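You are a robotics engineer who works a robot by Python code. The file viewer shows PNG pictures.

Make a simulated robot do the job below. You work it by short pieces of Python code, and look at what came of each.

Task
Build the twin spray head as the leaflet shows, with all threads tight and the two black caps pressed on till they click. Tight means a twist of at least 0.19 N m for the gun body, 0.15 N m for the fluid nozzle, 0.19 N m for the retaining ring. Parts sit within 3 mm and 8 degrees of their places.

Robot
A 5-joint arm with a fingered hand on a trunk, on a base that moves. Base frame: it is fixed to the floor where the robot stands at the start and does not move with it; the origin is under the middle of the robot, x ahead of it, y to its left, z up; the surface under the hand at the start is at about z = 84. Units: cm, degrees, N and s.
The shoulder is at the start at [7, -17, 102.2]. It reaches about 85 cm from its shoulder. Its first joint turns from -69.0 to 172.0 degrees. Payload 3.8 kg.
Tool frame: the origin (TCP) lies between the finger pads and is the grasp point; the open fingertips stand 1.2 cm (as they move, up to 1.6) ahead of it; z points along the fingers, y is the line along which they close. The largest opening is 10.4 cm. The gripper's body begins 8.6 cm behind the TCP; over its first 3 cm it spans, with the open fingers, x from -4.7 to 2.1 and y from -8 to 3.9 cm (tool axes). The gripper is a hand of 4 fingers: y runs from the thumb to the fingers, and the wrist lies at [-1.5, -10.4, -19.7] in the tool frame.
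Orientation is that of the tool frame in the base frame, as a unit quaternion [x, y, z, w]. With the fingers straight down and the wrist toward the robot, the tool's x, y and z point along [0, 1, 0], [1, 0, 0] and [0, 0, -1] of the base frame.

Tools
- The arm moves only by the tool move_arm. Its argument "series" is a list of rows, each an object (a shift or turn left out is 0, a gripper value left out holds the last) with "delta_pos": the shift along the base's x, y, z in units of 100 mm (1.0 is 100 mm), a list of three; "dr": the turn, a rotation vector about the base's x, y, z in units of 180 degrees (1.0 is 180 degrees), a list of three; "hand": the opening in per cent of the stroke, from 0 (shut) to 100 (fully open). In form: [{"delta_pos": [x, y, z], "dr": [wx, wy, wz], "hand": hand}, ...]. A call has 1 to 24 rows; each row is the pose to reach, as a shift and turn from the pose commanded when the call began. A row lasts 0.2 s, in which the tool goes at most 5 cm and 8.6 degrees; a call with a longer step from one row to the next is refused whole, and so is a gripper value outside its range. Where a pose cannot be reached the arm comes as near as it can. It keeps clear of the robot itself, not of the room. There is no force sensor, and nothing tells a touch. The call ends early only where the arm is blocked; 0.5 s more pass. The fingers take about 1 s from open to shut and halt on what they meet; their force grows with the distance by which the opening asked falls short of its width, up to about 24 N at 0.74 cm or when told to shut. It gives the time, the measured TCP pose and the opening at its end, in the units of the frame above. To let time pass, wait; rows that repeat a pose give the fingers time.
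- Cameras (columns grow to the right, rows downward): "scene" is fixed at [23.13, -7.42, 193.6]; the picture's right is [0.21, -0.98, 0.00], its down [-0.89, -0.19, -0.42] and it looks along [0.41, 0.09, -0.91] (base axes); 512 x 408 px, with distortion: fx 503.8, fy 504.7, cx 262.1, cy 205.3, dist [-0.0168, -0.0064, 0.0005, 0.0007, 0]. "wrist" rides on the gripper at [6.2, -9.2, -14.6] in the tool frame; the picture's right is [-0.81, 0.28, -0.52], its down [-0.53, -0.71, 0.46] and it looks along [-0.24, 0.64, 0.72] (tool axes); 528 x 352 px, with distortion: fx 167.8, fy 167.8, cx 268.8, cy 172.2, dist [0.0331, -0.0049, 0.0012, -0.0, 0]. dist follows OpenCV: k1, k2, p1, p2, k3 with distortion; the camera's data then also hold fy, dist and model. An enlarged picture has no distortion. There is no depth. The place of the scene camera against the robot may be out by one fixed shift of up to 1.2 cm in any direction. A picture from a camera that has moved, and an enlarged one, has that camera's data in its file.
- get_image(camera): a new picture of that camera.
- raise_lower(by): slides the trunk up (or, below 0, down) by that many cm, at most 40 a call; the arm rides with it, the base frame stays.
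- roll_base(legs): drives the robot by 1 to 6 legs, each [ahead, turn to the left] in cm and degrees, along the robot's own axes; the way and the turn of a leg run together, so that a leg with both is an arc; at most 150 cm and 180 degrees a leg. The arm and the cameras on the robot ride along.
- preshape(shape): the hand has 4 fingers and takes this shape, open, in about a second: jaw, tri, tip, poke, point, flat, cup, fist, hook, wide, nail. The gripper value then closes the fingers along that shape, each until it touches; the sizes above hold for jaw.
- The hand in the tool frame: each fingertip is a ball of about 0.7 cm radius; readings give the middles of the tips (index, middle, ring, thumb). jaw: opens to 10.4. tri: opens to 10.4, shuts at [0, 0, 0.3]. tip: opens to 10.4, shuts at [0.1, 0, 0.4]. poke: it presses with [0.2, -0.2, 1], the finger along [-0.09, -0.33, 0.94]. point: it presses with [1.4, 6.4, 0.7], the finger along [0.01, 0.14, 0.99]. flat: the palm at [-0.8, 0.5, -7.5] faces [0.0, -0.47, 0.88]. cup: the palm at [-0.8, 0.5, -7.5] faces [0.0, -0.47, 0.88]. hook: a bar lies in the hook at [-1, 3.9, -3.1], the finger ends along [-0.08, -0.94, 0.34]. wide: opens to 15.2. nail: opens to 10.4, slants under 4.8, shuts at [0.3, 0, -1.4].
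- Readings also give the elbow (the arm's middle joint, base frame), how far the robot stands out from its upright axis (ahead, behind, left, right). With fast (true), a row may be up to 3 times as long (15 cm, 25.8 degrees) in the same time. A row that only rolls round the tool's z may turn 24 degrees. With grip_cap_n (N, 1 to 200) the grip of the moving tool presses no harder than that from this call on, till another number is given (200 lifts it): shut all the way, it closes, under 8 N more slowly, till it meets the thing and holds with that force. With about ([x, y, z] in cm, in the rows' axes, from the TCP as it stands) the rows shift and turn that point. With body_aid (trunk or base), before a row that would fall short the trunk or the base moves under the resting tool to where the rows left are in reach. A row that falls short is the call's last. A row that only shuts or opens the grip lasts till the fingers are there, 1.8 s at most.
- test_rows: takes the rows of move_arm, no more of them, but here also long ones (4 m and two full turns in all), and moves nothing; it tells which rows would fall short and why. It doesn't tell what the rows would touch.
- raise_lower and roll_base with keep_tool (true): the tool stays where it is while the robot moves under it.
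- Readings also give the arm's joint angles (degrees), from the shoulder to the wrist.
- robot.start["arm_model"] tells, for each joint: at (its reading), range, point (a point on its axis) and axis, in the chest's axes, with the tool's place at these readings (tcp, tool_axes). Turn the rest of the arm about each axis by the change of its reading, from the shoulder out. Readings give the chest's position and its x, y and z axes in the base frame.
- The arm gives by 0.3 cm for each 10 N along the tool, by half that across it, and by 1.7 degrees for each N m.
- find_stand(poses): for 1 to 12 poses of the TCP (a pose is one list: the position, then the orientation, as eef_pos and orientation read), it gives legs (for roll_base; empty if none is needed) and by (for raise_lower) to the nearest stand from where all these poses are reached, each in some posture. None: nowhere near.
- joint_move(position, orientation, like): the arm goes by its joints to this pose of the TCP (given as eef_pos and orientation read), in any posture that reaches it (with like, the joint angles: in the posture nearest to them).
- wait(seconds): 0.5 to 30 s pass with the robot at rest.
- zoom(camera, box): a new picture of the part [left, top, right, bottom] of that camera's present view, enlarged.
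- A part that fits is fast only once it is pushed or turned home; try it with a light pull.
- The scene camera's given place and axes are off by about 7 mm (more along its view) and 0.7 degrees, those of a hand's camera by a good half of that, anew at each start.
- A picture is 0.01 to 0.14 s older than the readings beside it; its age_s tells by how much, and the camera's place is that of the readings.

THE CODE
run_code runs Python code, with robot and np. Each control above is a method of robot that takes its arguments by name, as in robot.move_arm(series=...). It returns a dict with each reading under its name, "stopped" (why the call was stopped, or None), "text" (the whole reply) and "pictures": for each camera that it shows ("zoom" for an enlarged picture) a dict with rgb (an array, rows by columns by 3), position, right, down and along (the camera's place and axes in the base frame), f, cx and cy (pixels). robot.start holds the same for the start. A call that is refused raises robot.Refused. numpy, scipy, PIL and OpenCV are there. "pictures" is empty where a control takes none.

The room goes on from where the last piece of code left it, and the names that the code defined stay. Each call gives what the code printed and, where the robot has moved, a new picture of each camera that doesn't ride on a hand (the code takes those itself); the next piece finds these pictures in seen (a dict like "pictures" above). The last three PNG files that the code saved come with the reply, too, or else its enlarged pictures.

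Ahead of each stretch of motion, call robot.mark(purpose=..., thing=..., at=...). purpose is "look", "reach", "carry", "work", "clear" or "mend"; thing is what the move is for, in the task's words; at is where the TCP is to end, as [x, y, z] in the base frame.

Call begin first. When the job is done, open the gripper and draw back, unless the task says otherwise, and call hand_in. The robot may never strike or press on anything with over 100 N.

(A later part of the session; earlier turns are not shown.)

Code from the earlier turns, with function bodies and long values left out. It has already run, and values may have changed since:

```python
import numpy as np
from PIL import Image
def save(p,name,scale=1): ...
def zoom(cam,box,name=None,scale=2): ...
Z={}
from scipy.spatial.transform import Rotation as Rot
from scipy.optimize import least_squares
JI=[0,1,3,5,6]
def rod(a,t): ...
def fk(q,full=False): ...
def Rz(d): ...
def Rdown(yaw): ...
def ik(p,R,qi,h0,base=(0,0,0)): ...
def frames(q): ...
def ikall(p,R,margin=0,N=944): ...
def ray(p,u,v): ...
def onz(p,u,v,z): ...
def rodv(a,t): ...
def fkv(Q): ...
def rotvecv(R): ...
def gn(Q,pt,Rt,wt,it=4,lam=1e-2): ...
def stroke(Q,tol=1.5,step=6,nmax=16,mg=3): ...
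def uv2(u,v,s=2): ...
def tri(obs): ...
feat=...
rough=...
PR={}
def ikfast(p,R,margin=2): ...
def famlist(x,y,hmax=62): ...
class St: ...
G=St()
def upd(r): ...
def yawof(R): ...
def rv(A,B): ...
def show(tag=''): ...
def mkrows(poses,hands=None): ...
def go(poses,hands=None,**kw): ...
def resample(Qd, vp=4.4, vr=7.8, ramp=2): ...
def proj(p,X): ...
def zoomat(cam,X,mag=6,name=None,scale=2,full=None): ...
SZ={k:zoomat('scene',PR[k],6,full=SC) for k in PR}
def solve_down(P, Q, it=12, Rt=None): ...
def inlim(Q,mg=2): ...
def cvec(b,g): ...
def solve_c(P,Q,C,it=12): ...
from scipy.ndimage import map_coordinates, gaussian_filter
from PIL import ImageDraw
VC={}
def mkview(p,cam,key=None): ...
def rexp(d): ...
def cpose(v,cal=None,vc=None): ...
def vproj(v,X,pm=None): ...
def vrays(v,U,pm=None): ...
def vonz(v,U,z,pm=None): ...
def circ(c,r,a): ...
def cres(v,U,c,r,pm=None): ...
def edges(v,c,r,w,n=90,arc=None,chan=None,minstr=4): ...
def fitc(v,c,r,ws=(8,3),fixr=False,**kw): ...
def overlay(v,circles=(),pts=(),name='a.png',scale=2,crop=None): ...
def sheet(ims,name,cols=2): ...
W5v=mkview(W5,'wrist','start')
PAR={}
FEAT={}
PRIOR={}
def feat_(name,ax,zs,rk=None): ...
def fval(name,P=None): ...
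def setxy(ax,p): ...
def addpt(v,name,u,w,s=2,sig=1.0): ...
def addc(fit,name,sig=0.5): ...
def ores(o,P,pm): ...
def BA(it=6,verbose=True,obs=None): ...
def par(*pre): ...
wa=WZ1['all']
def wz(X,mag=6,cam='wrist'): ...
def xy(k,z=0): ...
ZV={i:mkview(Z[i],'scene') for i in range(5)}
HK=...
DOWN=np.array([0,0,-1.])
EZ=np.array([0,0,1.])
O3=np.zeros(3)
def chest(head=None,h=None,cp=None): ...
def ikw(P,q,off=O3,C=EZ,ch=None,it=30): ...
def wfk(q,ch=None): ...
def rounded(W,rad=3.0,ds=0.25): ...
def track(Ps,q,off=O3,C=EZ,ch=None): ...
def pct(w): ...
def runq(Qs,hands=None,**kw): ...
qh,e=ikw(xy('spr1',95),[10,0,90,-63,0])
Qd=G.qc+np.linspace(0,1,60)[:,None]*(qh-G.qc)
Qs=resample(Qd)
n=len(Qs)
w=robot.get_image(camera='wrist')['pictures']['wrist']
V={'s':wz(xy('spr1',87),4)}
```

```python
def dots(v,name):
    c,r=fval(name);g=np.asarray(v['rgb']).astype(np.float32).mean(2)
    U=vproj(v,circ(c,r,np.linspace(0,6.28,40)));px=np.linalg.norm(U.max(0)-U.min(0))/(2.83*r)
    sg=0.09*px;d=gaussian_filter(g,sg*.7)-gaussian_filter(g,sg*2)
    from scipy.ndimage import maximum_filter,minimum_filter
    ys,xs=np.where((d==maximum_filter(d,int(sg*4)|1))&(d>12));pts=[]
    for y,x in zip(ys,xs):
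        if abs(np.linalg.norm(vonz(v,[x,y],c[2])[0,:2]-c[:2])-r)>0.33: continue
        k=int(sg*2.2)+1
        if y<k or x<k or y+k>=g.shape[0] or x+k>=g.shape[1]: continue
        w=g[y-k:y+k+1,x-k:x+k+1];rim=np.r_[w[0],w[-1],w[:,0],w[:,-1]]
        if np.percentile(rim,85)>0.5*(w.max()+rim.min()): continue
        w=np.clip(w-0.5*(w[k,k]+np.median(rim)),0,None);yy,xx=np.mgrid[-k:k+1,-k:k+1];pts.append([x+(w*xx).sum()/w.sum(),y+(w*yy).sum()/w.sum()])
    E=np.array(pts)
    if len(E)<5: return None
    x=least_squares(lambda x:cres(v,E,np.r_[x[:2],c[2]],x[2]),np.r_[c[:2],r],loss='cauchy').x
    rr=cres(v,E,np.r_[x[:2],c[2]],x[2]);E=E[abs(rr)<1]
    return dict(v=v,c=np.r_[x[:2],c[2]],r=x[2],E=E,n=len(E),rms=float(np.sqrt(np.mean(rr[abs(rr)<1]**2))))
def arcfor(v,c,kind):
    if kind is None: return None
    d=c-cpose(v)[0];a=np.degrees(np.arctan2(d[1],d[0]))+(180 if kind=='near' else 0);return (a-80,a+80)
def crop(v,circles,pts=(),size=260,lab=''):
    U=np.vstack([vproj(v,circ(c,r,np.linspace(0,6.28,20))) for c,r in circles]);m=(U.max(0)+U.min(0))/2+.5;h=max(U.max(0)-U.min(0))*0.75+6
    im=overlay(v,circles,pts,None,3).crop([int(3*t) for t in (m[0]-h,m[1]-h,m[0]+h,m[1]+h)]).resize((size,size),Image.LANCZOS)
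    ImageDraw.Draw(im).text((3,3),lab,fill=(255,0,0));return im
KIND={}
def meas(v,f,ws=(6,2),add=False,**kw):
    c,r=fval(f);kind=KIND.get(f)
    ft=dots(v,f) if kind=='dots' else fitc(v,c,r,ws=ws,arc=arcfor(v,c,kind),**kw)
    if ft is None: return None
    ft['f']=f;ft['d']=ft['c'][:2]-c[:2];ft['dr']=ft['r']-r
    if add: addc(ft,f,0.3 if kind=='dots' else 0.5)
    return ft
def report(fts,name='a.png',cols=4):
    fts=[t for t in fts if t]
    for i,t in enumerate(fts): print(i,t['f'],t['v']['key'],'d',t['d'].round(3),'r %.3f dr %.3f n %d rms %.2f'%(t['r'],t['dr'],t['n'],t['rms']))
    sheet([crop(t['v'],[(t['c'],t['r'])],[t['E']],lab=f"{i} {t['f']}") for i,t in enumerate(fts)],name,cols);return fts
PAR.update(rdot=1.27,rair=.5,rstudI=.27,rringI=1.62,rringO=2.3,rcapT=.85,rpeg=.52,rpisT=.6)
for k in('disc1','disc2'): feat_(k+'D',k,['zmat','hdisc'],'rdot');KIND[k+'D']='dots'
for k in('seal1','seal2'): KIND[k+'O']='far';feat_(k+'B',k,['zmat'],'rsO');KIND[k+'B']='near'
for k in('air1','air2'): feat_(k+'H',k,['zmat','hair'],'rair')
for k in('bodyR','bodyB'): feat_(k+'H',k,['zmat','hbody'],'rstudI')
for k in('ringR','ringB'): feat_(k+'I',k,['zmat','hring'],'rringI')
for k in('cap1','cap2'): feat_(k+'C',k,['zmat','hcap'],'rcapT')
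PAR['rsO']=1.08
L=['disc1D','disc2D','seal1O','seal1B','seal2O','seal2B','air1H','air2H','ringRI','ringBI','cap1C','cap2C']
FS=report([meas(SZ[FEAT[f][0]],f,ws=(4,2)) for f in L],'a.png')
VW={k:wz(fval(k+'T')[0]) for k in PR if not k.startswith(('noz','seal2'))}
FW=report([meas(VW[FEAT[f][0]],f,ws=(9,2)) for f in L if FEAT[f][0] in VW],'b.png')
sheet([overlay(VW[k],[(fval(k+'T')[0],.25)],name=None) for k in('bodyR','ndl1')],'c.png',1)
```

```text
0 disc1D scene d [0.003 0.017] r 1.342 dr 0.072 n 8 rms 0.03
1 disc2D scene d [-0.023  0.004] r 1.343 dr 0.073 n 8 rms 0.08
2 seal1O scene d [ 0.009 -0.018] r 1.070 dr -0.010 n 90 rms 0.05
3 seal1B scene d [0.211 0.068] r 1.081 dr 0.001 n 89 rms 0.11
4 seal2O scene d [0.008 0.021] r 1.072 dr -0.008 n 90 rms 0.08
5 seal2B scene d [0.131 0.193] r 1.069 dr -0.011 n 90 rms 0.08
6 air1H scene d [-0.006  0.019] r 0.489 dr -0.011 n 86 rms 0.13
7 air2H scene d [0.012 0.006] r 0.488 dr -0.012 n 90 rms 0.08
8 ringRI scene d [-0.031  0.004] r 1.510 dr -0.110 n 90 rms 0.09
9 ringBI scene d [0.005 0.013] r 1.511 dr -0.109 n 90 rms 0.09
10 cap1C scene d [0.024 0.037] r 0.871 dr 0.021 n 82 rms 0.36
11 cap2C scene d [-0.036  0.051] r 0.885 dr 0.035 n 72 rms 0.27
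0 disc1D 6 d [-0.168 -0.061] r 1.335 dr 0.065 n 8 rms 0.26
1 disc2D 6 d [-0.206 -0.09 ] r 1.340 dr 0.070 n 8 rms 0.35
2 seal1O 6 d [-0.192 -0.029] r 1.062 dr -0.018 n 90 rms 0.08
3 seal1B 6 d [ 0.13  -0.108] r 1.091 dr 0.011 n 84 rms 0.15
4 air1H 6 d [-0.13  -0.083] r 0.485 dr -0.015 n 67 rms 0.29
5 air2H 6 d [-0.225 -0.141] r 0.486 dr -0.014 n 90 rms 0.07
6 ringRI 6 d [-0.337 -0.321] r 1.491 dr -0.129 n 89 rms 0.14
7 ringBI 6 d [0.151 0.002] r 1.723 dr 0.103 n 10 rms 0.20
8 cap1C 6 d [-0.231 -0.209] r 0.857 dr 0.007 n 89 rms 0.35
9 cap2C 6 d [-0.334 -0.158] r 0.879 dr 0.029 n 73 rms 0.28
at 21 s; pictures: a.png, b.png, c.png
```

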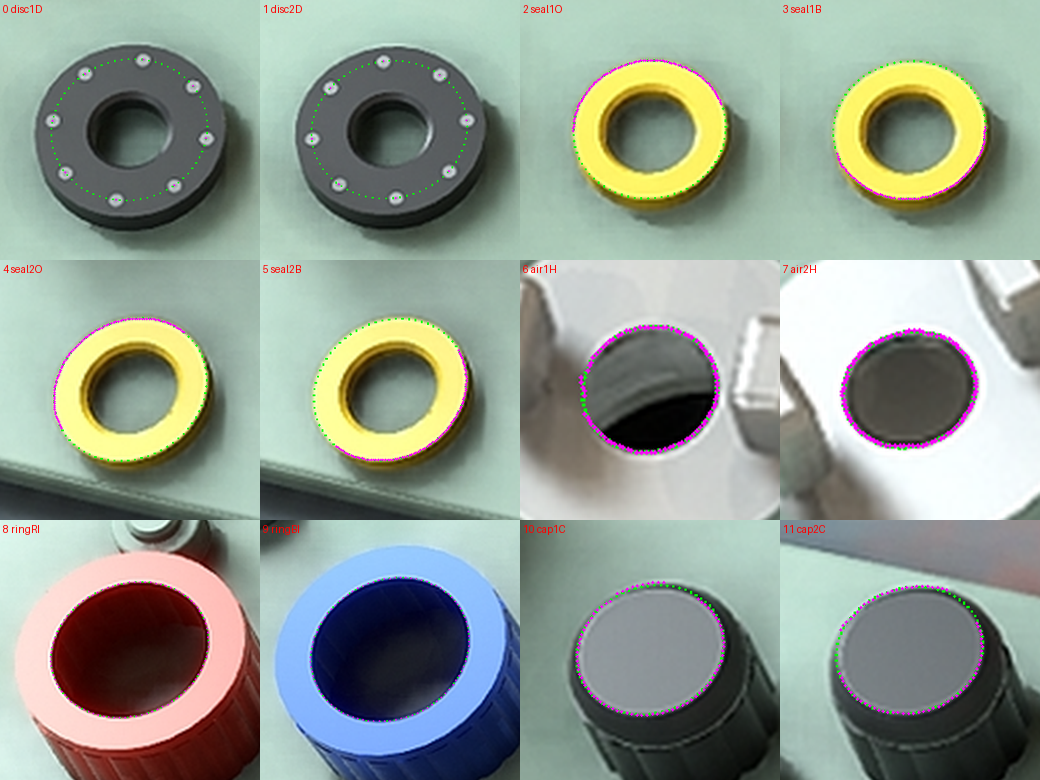

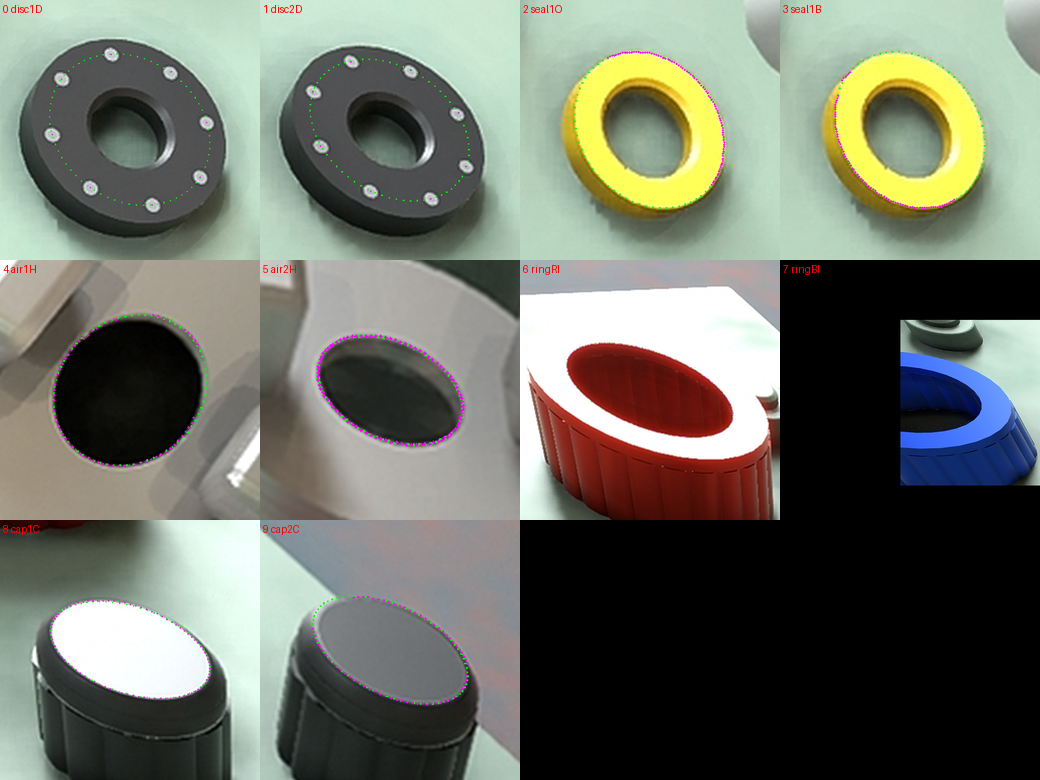

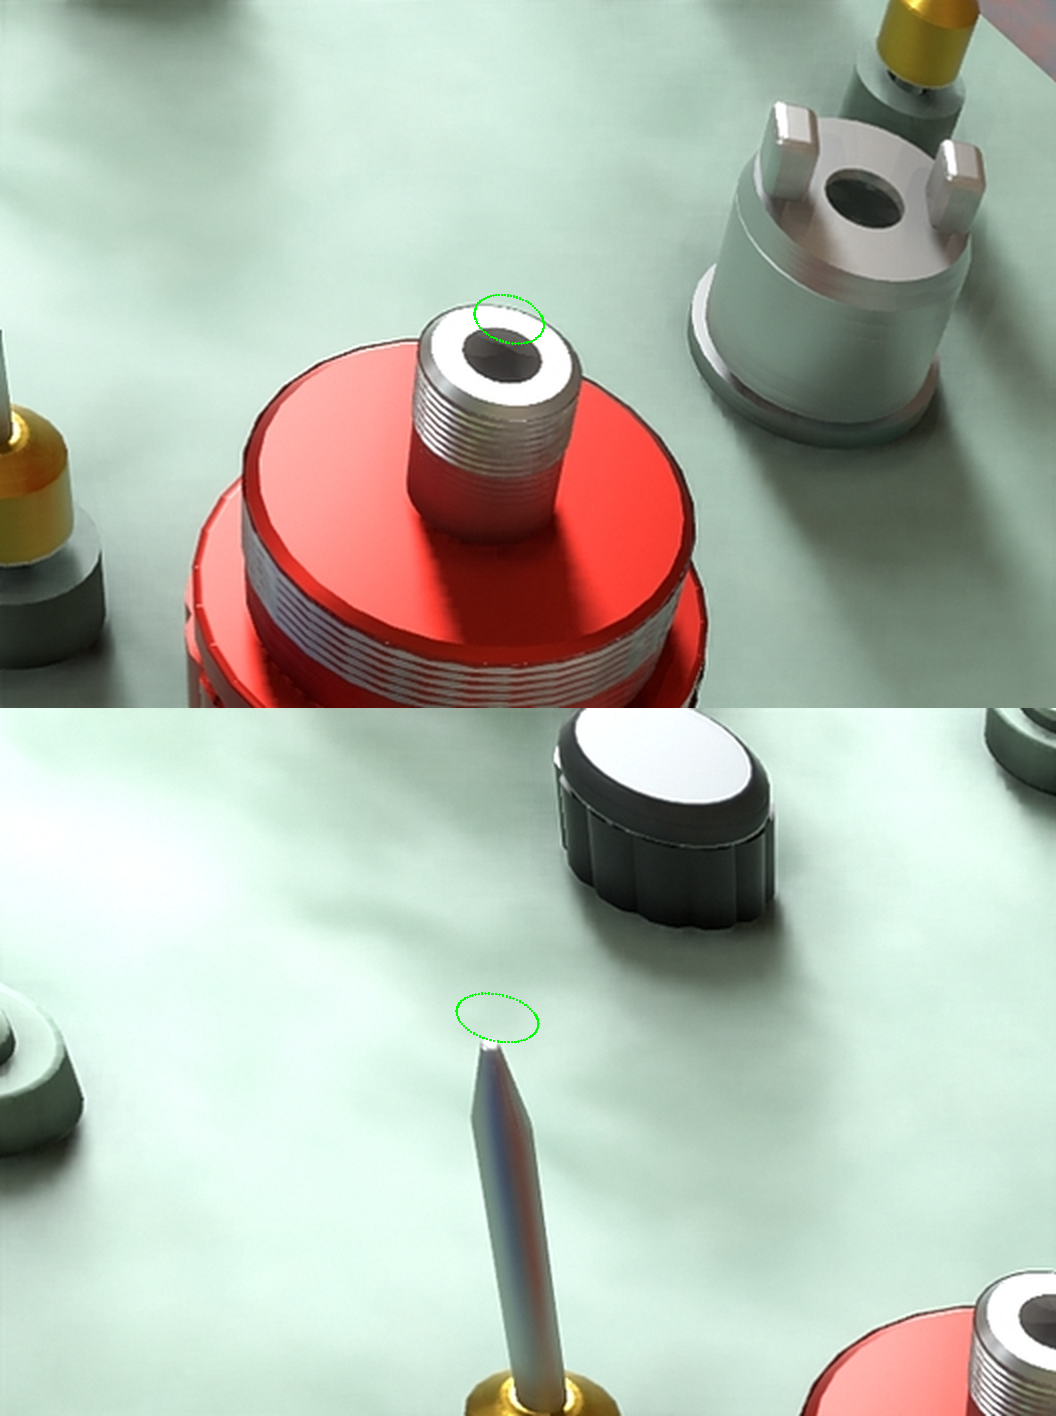

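```python
KIND.pop('seal1O');KIND.pop('seal2O')
PAR.update(rdot=1.34,rair=.488,rringI=1.505,rcapT=.86,rsO=1.07)
for f in ['disc1D','disc2D','seal1O','seal2O','air1H','air2H','ringRI','ringBI']: meas(SZ[FEAT[f][0]],f,ws=(4,2),add=True)
for i in (0,1,5,6,8): addc(FW[i],FW[i]['f'])
meas(VW['seal1'],'seal1O',ws=(9,2),add=True)
addpt(VW['bodyR'],'bodyRT',501,354);addpt(VW['ndl1'],'ndl1T',490,1046-708);addpt(V['s'],'pis1T',304,178);addpt(V['s'],'spr1T',532,350,sig=2)
BA(6);par('z','h','r','spr','B','R')
vb=wz(fval('discB')[0],4)
F=report([meas(VW['air1'],'air1H',ws=(3,2)),meas(VW['bodyB'],'bodyBH',ws=(8,2)),meas(SZ['bodyB'],'bodyBH',ws=(3,2)),meas(VW['bodyR'],'bodyRH',ws=(5,2)),meas(SZ['bodyR'],'bodyRH',ws=(3,2)),meas(vb,'discB',ws=(8,2)),meas(W5v,'ringBI',ws=(3,2)),meas(W5v,'ringRI',ws=(3,2))],'a.png')
def toolpose(v):
    # tool pose implied by a wrist view (reading + per-rest correction)
    return G.p+VC.get(v['key'],np.zeros(6))[:3],G.R
vf=wz(G.p,3);p_,R_=toolpose(vf)
def ball(v,c,r=.7):
    o=cpose(v)[0];d=(c-o)/np.linalg.norm(c-o);e1=np.cross(d,[0,0,1.]);e1/=np.linalg.norm(e1);e2=np.cross(d,e1);a=np.linspace(0,6.28,40)[:,None]
    return vproj(v,c+r*(np.cos(a)*e1+np.sin(a)*e2))
overlay(vf,[],[ball(vf,p_+R_@np.array(t)) for t in G.st['fingertips']],'b.png')
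sheet([overlay(VW[k],[(fval(k+'T')[0],.25)],name=None) for k in('ndl2','spr2')],'c.png',1)
```

```text
scene [-0.994 -0.22   1.348  0.395  0.163  0.125] +- [0.37 0.32 0.2  0.17 0.15 0.11]
wrist [ 0.001  0.045  0.683 -0.372 -0.172 -0.386] +- [0.23 0.18 0.22 0.11 0.09 0.09]
bad [('c1', 'start', 1.4), ('bodyRT', 'start', 1.3), ('pis1T', 'start', 1.6)] median 0.35
B.x=59.189(0.24) B.y=-5.844(0.27) R.x=57.163(0.23) R.y=-16.598(0.28) hair=3.236(0.11) hbody=8.474(0.19) hcap=1.840(0.15) hdisc=0.684(0.11) hndl=7.856(0.17) hnoz=2.365(0.31) hpeg=1.026(0.29) hpin=1.745(0.05) hpis=2.781(0.12) hring=2.350(0.13) hseal=0.450(0.10) hsock=3.800(0.00) hspr=2.105(0.12) rair=0.490(0.00) rbore=1.450(0.00) rcapT=0.865(0.01) rdI=0.700(0.00) rdO=1.600(0.00) rdisc=2.874(0.01) rdot=1.345(0.01) ringB.x=60.436(0.24) ringB.y=39.836(0.26) ringR.x=74.206(0.28) ringR.y=43.152(0.27) rpeg=0.520(0.00) rpisT=0.600(0.00) rringI=1.513(0.01) rringO=2.300(0.00) rsI=0.620(0.00) rsO=1.075(0.01) rstudI=0.270(0.00) spr1.x=64.115(0.24) spr1.y=12.736(0.26) spr2.x=57.963(0.23) spr2.y=21.740(0.26) zblack=85.477(0.33) zmat=84.975(0.29) zplate=87.762(0.30) ztable=83.000(0.00)
0 air1H 6 d [-0.016 -0.031] r 0.478 dr -0.012 n 79 rms 0.40
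1 bodyBH 6 d [-0.02  -0.065] r 0.294 dr 0.024 n 89 rms 0.10
2 bodyBH scene d [-0.034 -0.024] r 0.288 dr 0.018 n 90 rms 0.08
3 bodyRH 6 d [-0.002 -0.014] r 0.291 dr 0.021 n 90 rms 0.09
4 bodyRH scene d [0.004 0.023] r 0.289 dr 0.019 n 90 rms 0.07
5 discB 6 d [0.035 0.15 ] r 2.874 dr 0.001 n 47 rms 0.22
6 ringBI start d [-0.01   0.016] r 1.498 dr -0.014 n 90 rms 0.06
7 ringRI start d [0.02  0.016] r 1.474 dr -0.038 n 90 rms 0.05
at 21 s; pictures: a.png, b.png, c.png
```

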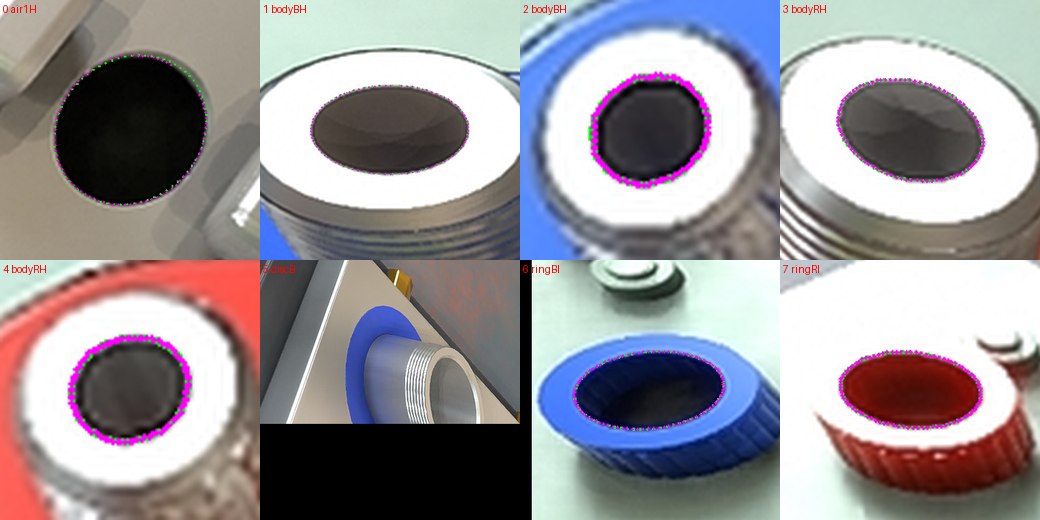

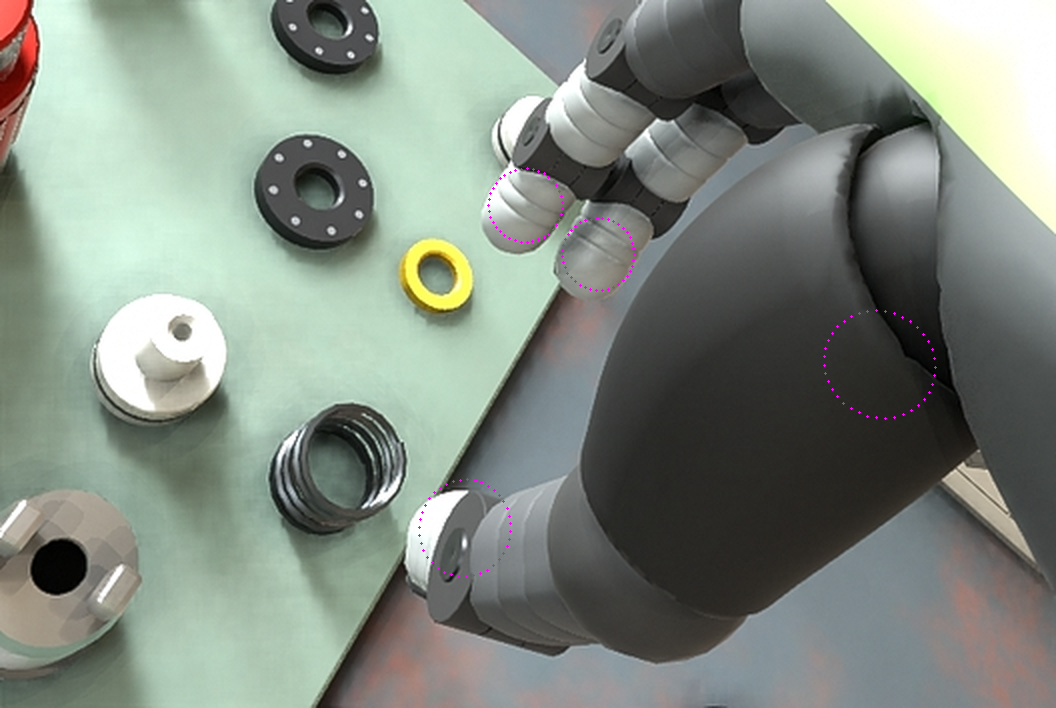

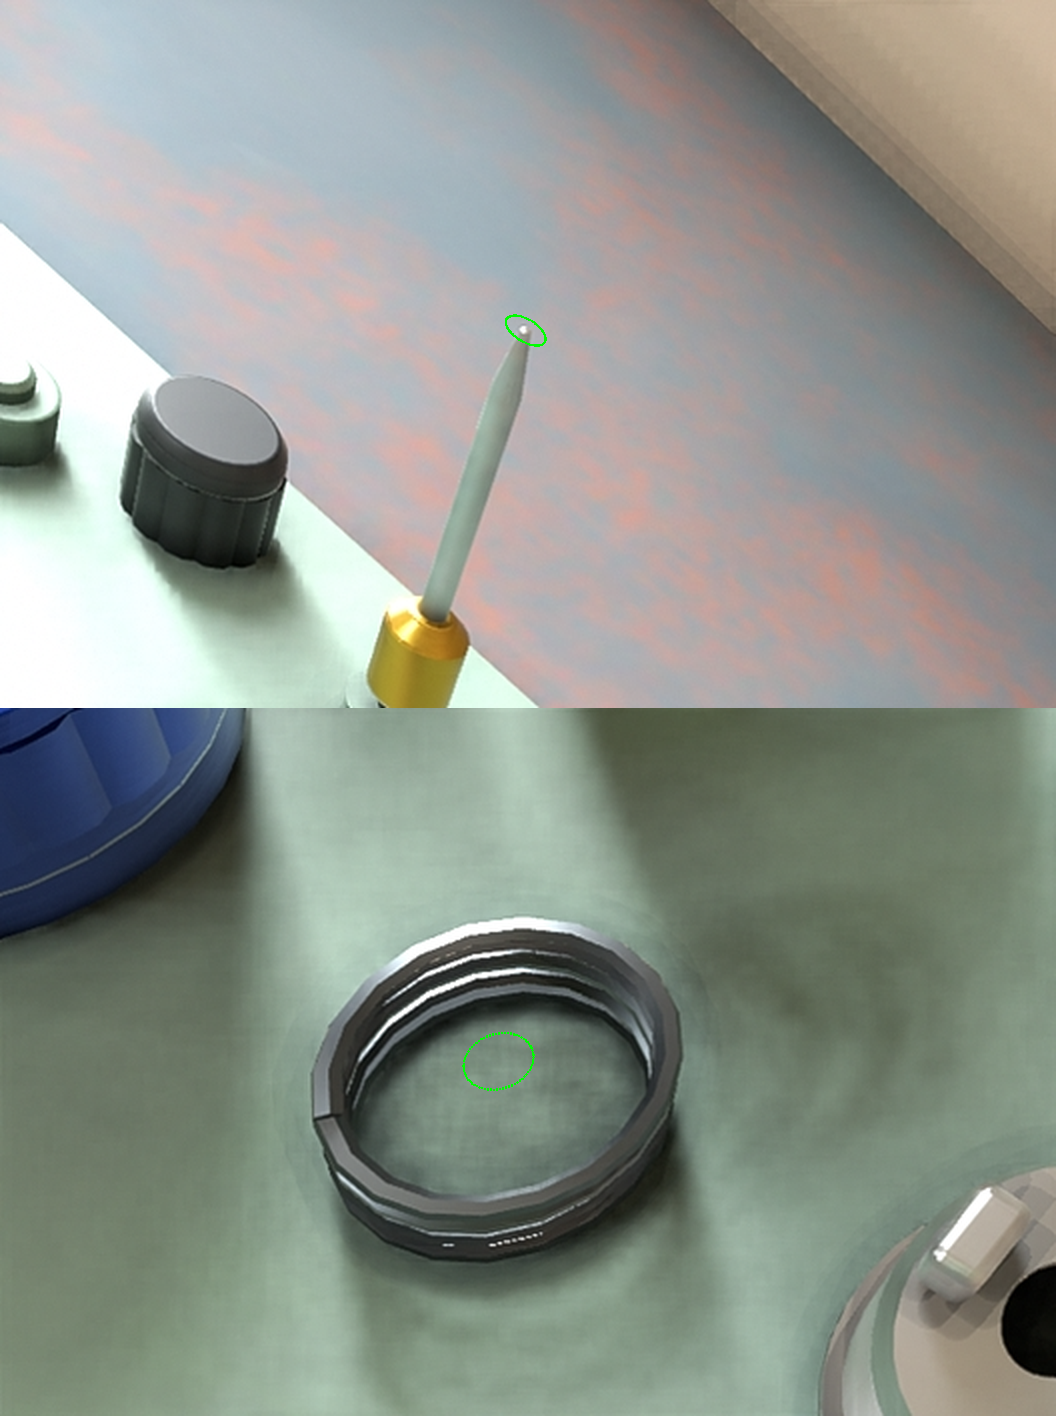

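```python
PAR['rstudI']=.29
for i in (1,2,3,4,5,6): addc(F[i],F[i]['f'])
addpt(VW['ndl2'],'ndl2T',525,330);addpt(VW['spr2'],'spr2T',497,1066-708,sig=3)
BA(4);par('z','spr','B','R');print({k:v.round(2) for k,v in VC.items()})
G.bs=[(l['chest position'][0],l['chest position'][1],np.degrees(np.arctan2(l['chest axes'][0][1],l['chest axes'][0][0]))) for l in G.log[-2:]]
G.hs=[l['chest position'][2] for l in G.log[1:]]
def upd(r,kind='arm'):
    G.st=r; G.log.append({k:v for k,v in r.items() if k not in('pictures','text')})
    G.p=np.array(r['eef_pos']);G.R=Rot.from_quat(r['orientation']).as_matrix()
    G.q=np.array(r['joint angles'])[JI];cp=r['chest position'];ax=r['chest axes']
    if kind=='base': G.bs=[]
    if kind=='trunk': G.hs=[]
    G.bs.append((cp[0],cp[1],np.degrees(np.arctan2(ax[0][1],ax[0][0]))));G.hs.append(cp[2])
    b=np.mean(G.bs,0);G.cp=np.array([b[0],b[1],np.mean(G.hs)]);G.head=b[2];G.cR=Rz(G.head)
    if r.get('stopped'): print('STOPPED',r['stopped'])
    return r
def truep(): return G.p+VC.get(len(G.log),np.zeros(6))[:3]
def trueR(): return rexp(VC.get(len(G.log),np.zeros(6))[3:])@G.R
def setbias(): G.bias=truep()-G.cmd[0];print('bias',G.bias)
def here(off=O3): return G.cmd[0]+G.cmd[1]@off+G.bias
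def plan(W,off=O3,C=EZ,rad=3.,q=None,vp=4.4,ramp=2,ch=None,start=None):
    Ps=rounded([here(off) if start is None else start]+list(W),rad)-G.bias
    return resample(track(Ps,G.qc if q is None else q,off,C,ch),vp=vp,ramp=ramp)
def move(W,off=O3,C=EZ,rad=3.,hand=None,vp=4.4,ramp=2,**kw):
    Qs=plan(W,off,C,rad,vp=vp,ramp=ramp)
    return runq(Qs,None if hand is None else [hand]*len(Qs),**kw)
def grip(w,cap=None):
    kw={} if cap is None else {'grip_cap_n':cap}
    go([G.cmd],[w],**kw);print('opening',G.st['opening'],G.st['fingertips'])
setbias()
OT=np.array([.05,.05,.3])
zs=PAR['zmat']+2.15-0.7
robot.mark(purpose='reach',thing='first spring',at=list(xy('spr1',zs+.3)))
move([xy('spr1',zs+5),xy('spr1',zs)],OT,rad=1,vp=2.5);show()
V={'s':wz(xy('spr1',86.5),4)};overlay(V['s'],[(fval('spr1T')[0],1.28),(xy('spr1',PAR['zmat']+.1),1.28)],[ball(V['s'],G.p+G.R@np.array(t)) for t in G.st['fingertips']],name='b.png')
F=report([meas(wz(fval(f)[0]),f,ws=(9,2)) for f in['disc1D','disc2D','seal1O','air1H','air2H','bodyRH','bodyBH']],'a.png')
```

```text
scene [-0.875 -0.314  1.309  0.388  0.135  0.149] +- [0.32 0.21 0.18 0.12 0.12 0.1 ]
wrist [ 0.033 -0.015  0.775 -0.395 -0.159 -0.365] +- [0.23 0.18 0.21 0.1  0.08 0.09]
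bad [('c1', 'start', 1.5), ('bodyRT', 'start', 1.4), ('pis1T', 'start', 1.7), ('spr2T', 6, 1.6)] median 0.32
B.x=59.348(0.21) B.y=-5.888(0.26) R.x=57.311(0.21) R.y=-16.672(0.27) spr1.x=64.227(0.22) spr1.y=12.714(0.26) spr2.x=58.065(0.22) spr2.y=21.724(0.26) zblack=85.285(0.29) zmat=84.910(0.28) zplate=87.567(0.25) ztable=83.000(0.00)
{'look': array([-0.04, -0.  , -0.  , -0.  ,  0.01,  0.  ]), 'start': array([ 0.02, -0.02, -0.02, -0.  , -0.01,  0.03]), 5: array([-0.01, -0.01, -0.02, -0.  ,  0.  ,  0.01]), 6: array([ 0.02,  0.03,  0.05,  0.  ,  0.01, -0.04])}
bias [-0.033 -0.056  0.212]
 t=23.1 p=[64.17 12.59 86.34] yaw=8.9 z=[ 0.001  0.002 -1.   ] open=4.53 q=[ 21.1   2.5  63.2 -47.5   4.1] chest=[  1.207  16.683 142.337] head=13.19 | meas-fk [ 0.004 -0.013  0.068] [-0.01 -0.21 -0.07] | meas-cmd [-0.049 -0.123 -0.108] [ 0.09 -0.07 -0.39]
0 disc1D 7 d [0.066 0.008] r 1.345 dr -0.003 n 6 rms 0.19
1 disc2D 7 d [ 0.044 -0.003] r 1.343 dr -0.005 n 6 rms 0.14
2 seal1O 7 d [0.141 0.053] r 1.055 dr -0.022 n 27 rms 0.51
3 air1H 7 d [0.086 0.002] r 0.496 dr 0.005 n 86 rms 0.13
4 air2H 7 d [ 0.073 -0.001] r 0.492 dr 0.001 n 90 rms 0.06
5 bodyRH 7 d [ 0.046 -0.014] r 0.293 dr -0.001 n 90 rms 0.08
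at 23 s; pictures: scene, b.png, a.png
```

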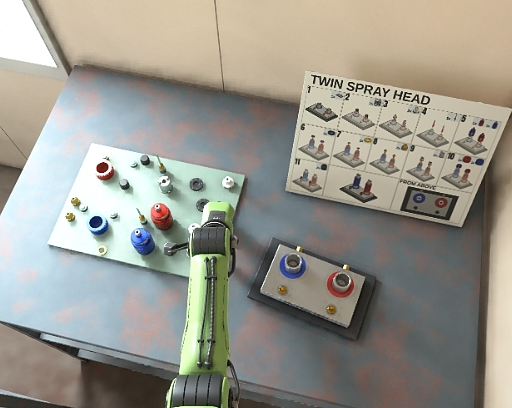

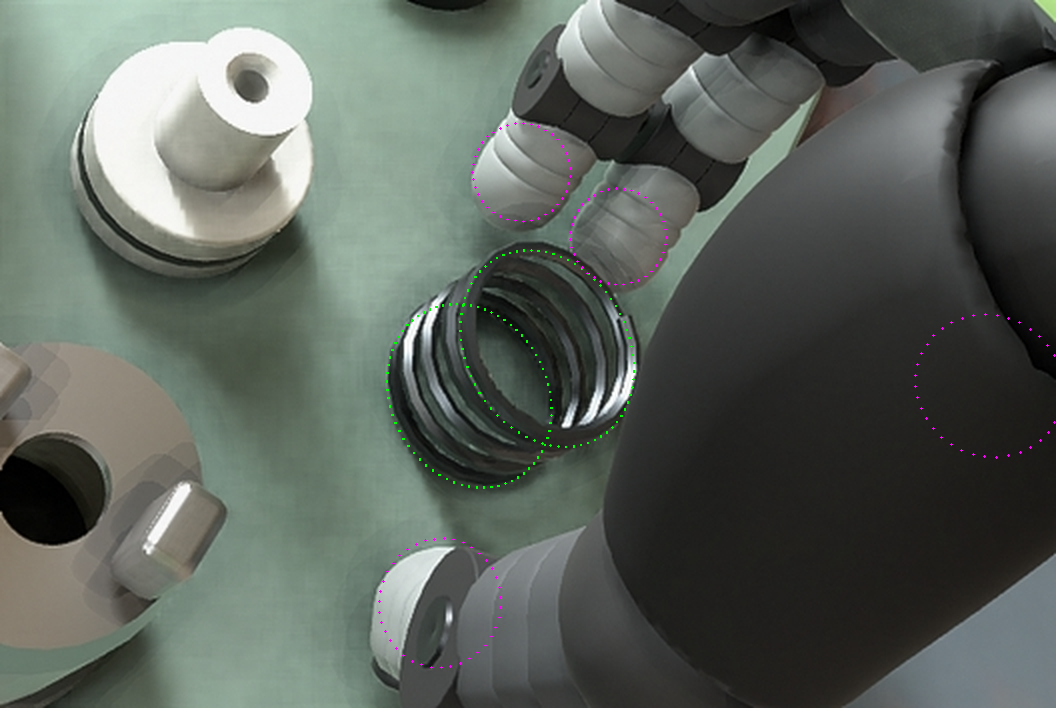

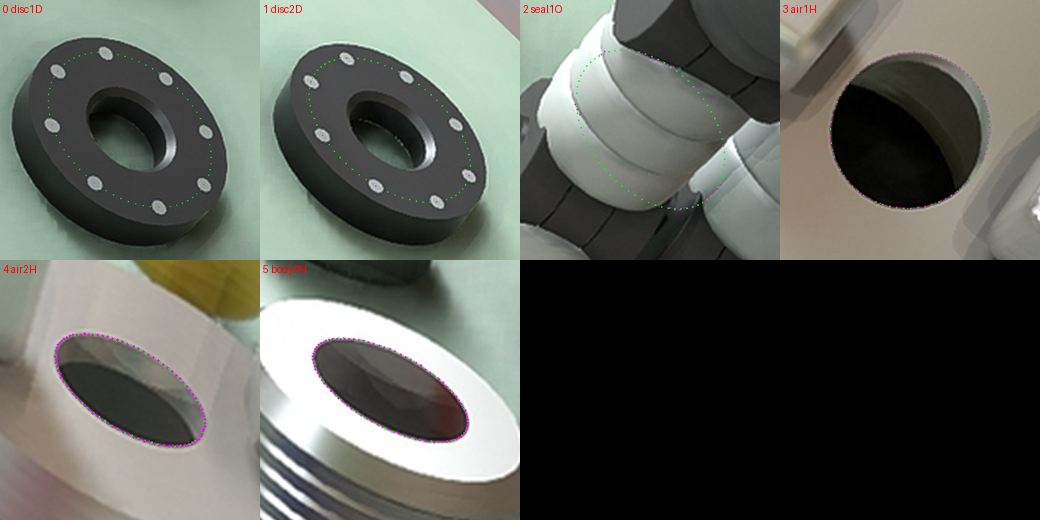

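```python
for i in (0,1,3,4,5): addc(F[i],F[i]['f'],0.4)
addpt(V['s'],'pis1T',252,78)
BA(3);print({k:v.round(2) for k,v in VC.items()});par('z','spr');setbias()
grip(0,8);show()
V={'s':wz(xy('spr1',86.5),5)};overlay(V['s'],[(fval('spr1T')[0],1.28),(xy('spr1',PAR['zmat']+.1),1.28)],[ball(V['s'],G.p+G.R@np.array(t)) for t in G.st['fingertips']],name='b.png')
F=report([meas(wz(fval(f)[0]),f,ws=(9,2)) for f in['disc1D','disc2D','air1H','air2H','bodyRH']],'a.png')
```

```text
scene [-0.926 -0.306  1.218  0.449  0.184  0.15 ] +- [0.3  0.2  0.17 0.1  0.1  0.1 ]
wrist [ 0.098 -0.048  0.766 -0.344 -0.134 -0.336] +- [0.23 0.17 0.18 0.09 0.08 0.09]
bad [('c1', 'start', 1.5), ('bodyRT', 'start', 1.4), ('pis1T', 'start', 1.6), ('spr2T', 6, 1.7)] median 0.31
{'look': array([-0.04, -0.  , -0.01, -0.  ,  0.01,  0.01]), 'start': array([ 0.03, -0.02, -0.02, -0.  , -0.01,  0.03]), 5: array([ 0.  , -0.01, -0.02, -0.  ,  0.01,  0.01]), 6: array([ 0.05,  0.04,  0.05, -0.01,  0.  , -0.04]), 7: array([-0.04, -0.01,  0.  ,  0.02, -0.  ,  0.01])}
spr1.x=64.329(0.18) spr1.y=12.696(0.25) spr2.x=58.164(0.18) spr2.y=21.708(0.25) zblack=85.316(0.25) zmat=84.955(0.24) zplate=87.603(0.21) ztable=83.000(0.00)
bias [-0.09  -0.132 -0.103]
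opening 2.12 [[0.9, 1.82, 0.36], [-0.81, 1.64, 0.36], [-2.58, -0.73, -5.65], [0.13, -1.91, 0.31]]
 t=24.6 p=[64.12 12.56 86.32] yaw=8.9 z=[ 0.001  0.002 -1.   ] open=2.12 q=[ 21.    2.5  63.4 -47.5   4.1] chest=[  1.205  16.683 142.341] head=13.19 | meas-fk [-0.035 -0.05   0.003] [-0.03 -0.11 -0.09] | meas-cmd [-0.099 -0.153 -0.128] [ 0.09 -0.07 -0.39]
0 disc1D 8 d [ 0.039 -0.003] r 1.350 dr 0.002 n 8 rms 0.33
1 disc2D 8 d [ 0.023 -0.006] r 1.346 dr -0.002 n 6 rms 0.14
2 air1H 8 d [ 0.037 -0.002] r 0.495 dr 0.000 n 87 rms 0.16
3 air2H 8 d [ 0.018 -0.017] r 0.492 dr -0.002 n 90 rms 0.06
4 bodyRH 8 d [ 0.024 -0.013] r 0.294 dr -0.000 n 90 rms 0.08
at 25 s; pictures: scene, b.png, a.png
```

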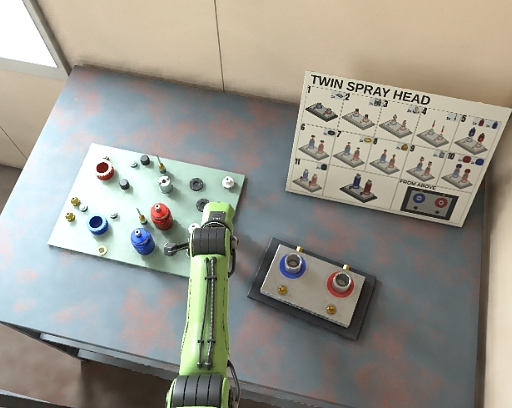

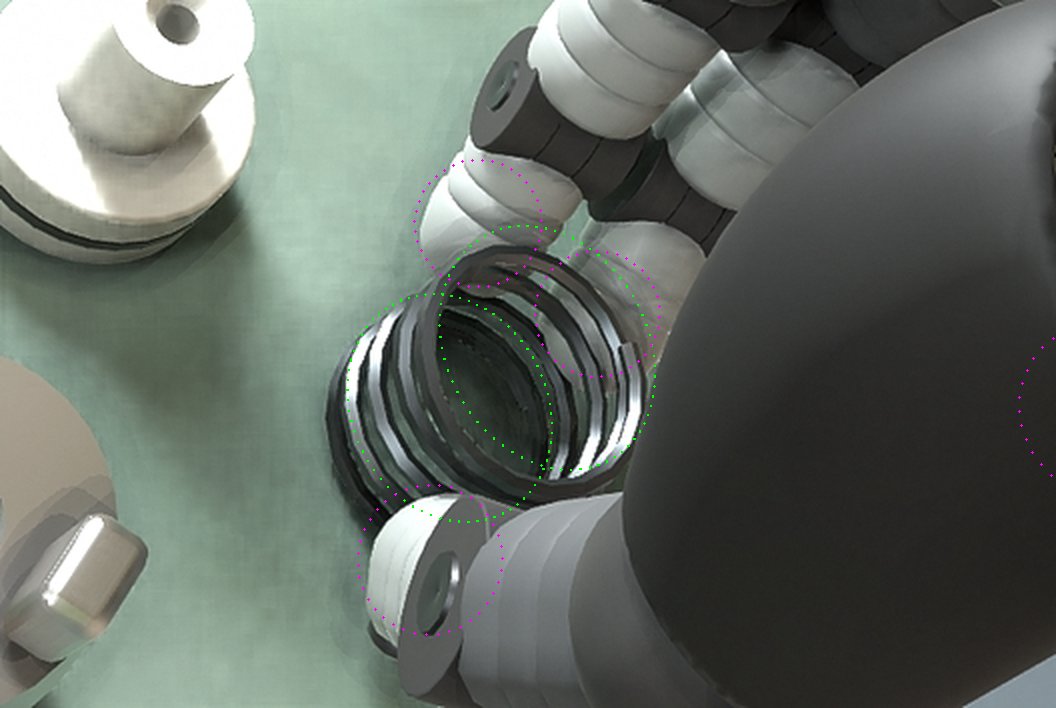

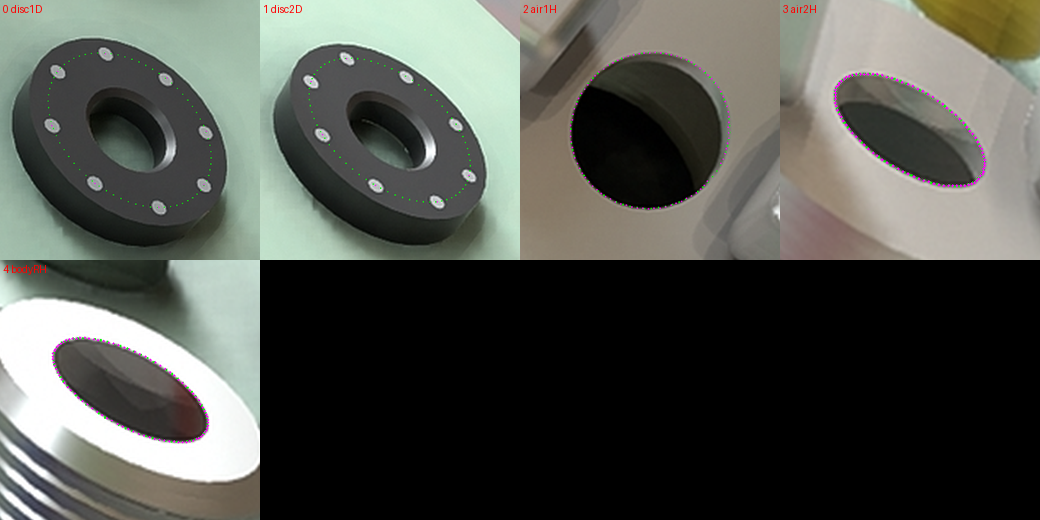

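```python
for t in F: addc(t,t['f'],0.4)
BA(2,False);setbias()
v=V['s'];c0=xy('spr1',0)+[-.2,0,0]
ft=fitc(v,c0+[0,0,PAR['zmat']+PAR['hspr']],1.3,ws=(5,3),fixr=True);fb=fitc(v,c0+[0,0,PAR['zmat']+.1],1.3,ws=(6,3),fixr=True,arc=arcfor(v,c0,'near'))
print(ft['c'],ft['n'],fb['c'],fb['n'])
overlay(v,[(ft['c'],1.3),(fb['c'],1.3)],[ft['E'],fb['E']],'a.png')
c=(ft['c']+fb['c'])/2;c[2]=PAR['zmat'];HELD=trueR().T@(c-truep());print('spring bottom in tool',HELD)
G.vheld=v
robot.mark(purpose='carry',thing='first spring',at=list(xy('B',94.5)))
p0=here(HELD);zt=PAR['zplate']+3.8
move([p0+[0,0,9],xy('B',zt+3),xy('B',zt+1.5)],HELD,rad=[4,1.5]);show()
w=robot.get_image(camera='wrist')['pictures']['wrist'];save(w,'c.png',2)
V={'s':wz(xy('B',zt),4)};c=G.p+G.R@HELD;overlay(V['s'],[fval('boreB'),fval('discB'),(c+[0,0,.1],1.3),(c+[0,0,2.1],1.3)],name='b.png')
```

```text
bias [-0.125 -0.154 -0.124]
[64.133 12.761 87.096] 30 [64.266 12.67  85.061] 50
spring bottom in tool [0.136 0.127 1.363]
 t=26.8 p=[59.18 -6.01 94.24] yaw=-22.6 z=[ 0.  0. -1.] open=2.03 q=[  6.6  22.5  94.1 -70.9  39.1] chest=[  1.204  16.682 142.345] head=13.20 | meas-fk [-0.008 -0.129 -0.003] [ 0.04  0.03 -0.07] | meas-cmd [-0.256 -0.166 -0.15 ] [-0.   -0.    0.04]
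at 27 s; pictures: scene, a.png, c.png, b.png
```

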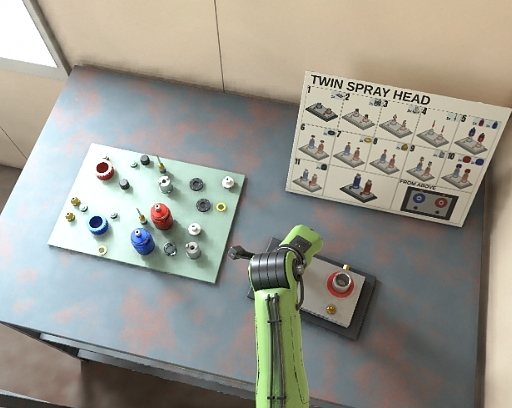

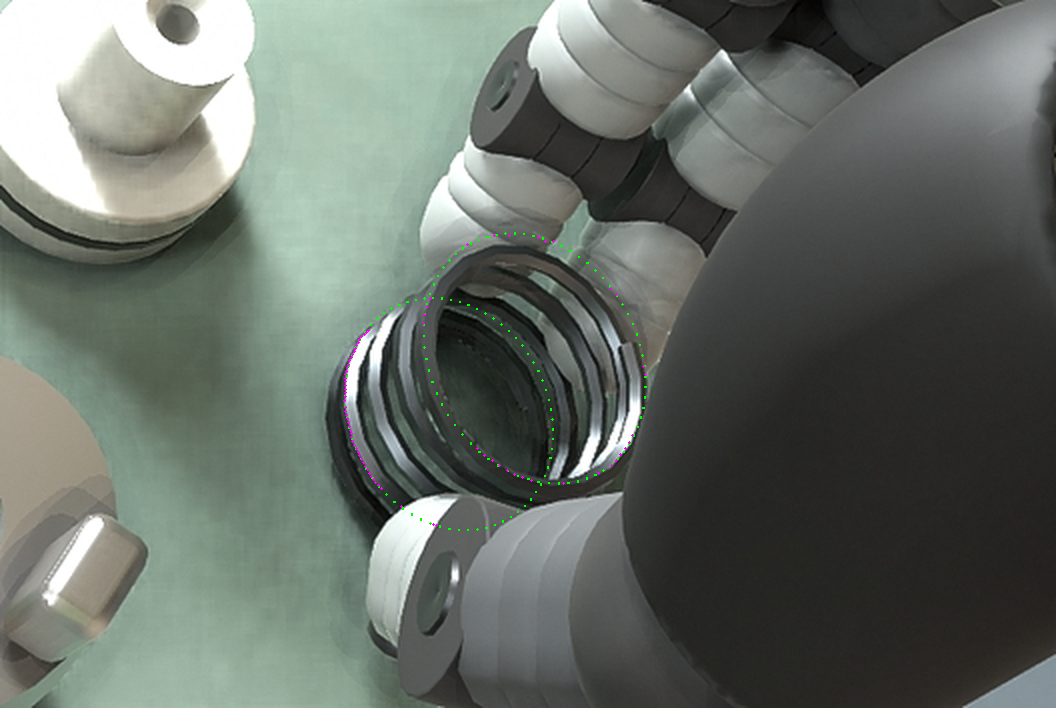

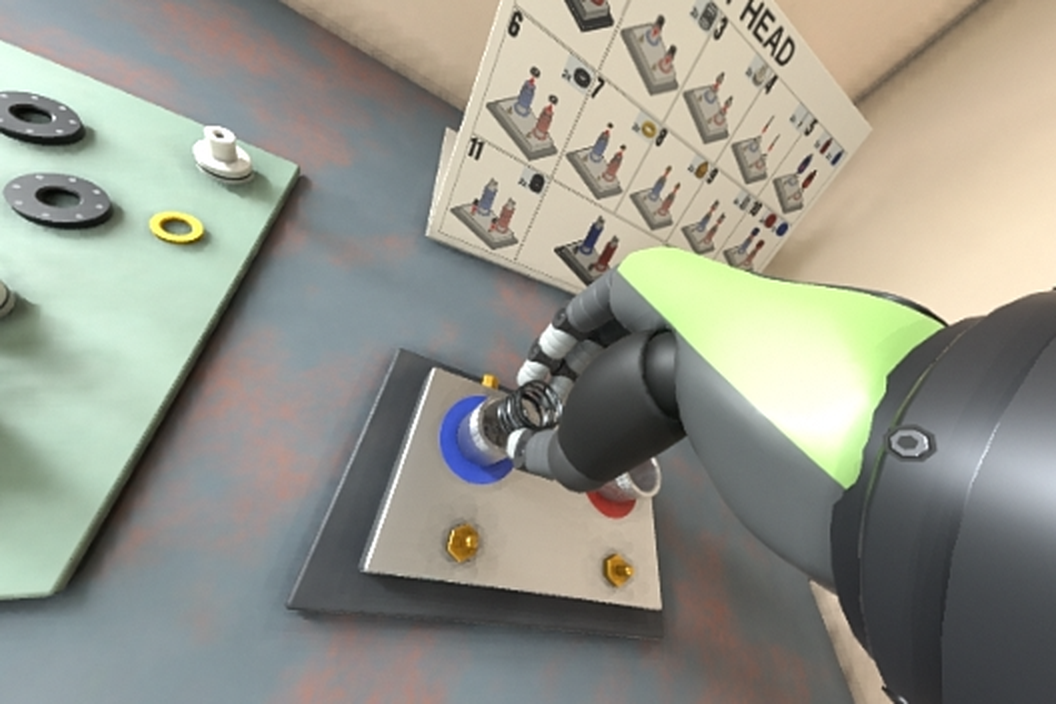

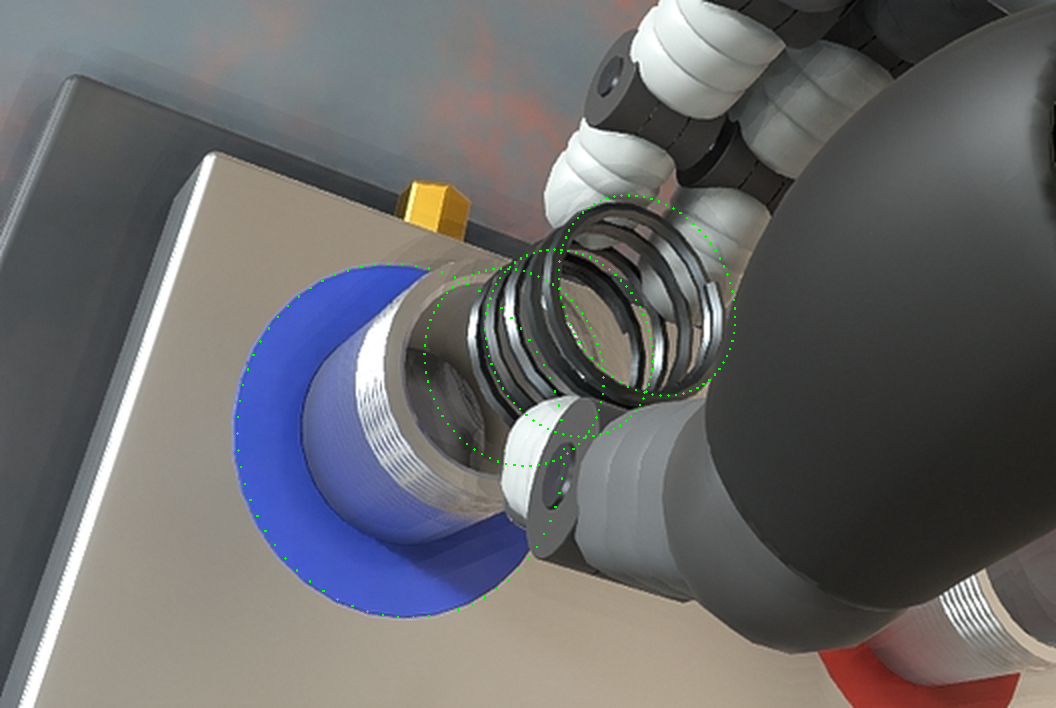

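```python
for f in('discB','discR','disc1D','disc2D','seal1O'):
    t=meas(wz(fval(f)[0],6 if f!='discB' else 5),f,ws=(5,2))
    if t: print(f,t['d'],t['dr'],t['n'],t['rms']);addc(t,f,0.4)
vp=wz(fval('pinB')[0]);vq=wz(fval('pinR')[0]);vs=wz(G.p+[0,0,-1.5],6)
PAR['hsock']=3.2;PAR['rbore']=1.42;PAR['rsock']=1.8
feat_('rimB','B',['zplate','hsock'],'rsock');feat_('rimR','R',['zplate','hsock'],'rsock')
BA(3);setbias()
F=report([meas(SZ['plateB'],'boreB',ws=(4,2)),meas(SZ['plateR'],'boreR',ws=(4,2)),meas(wa,'boreR',ws=(4,2)),meas(vs,'boreB',ws=(6,2))],'a.png')
c=truep()+G.R@HELD
overlay(vs,[fval('boreB'),fval('rimB')],name='b.png',scale=3)
sheet([overlay(vp,[(fval('pinB')[0],.28)],name=None),overlay(vq,[(fval('pinR')[0],.28)],name=None)],'c.png',1)
```

```text
discB [-0.024  0.085] -0.016608816232850376 71 0.31085883036137324
discR [0.009 0.153] 0.00025154891207490593 32 0.17085424729375726
seal1O [-0.082 -0.042] -0.005001993501701163 89 0.1481581599637247
scene [-0.866 -0.328  1.216  0.473  0.178  0.177] +- [0.22 0.18 0.16 0.09 0.09 0.09]
wrist [ 0.146 -0.086  0.825 -0.334 -0.142 -0.304] +- [0.14 0.12 0.16 0.07 0.06 0.08]
bad [('c1', 'start', 1.5), ('bodyRT', 'start', 1.4), ('pis1T', 'start', 1.6), ('spr2T', 6, 1.8)] median 0.31
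bias [-0.259 -0.17  -0.051]
0 boreB scene d [ 0.024 -0.001] r 1.444 dr 0.024 n 79 rms 0.21
1 boreR scene d [0.02 0.  ] r 1.443 dr 0.023 n 86 rms 0.17
2 boreR look d [0.116 0.011] r 1.440 dr 0.020 n 90 rms 0.21
3 boreB 9 d [ 0.023 -0.033] r 1.444 dr 0.024 n 53 rms 0.32
at 27 s; pictures: a.png, b.png, c.png
```

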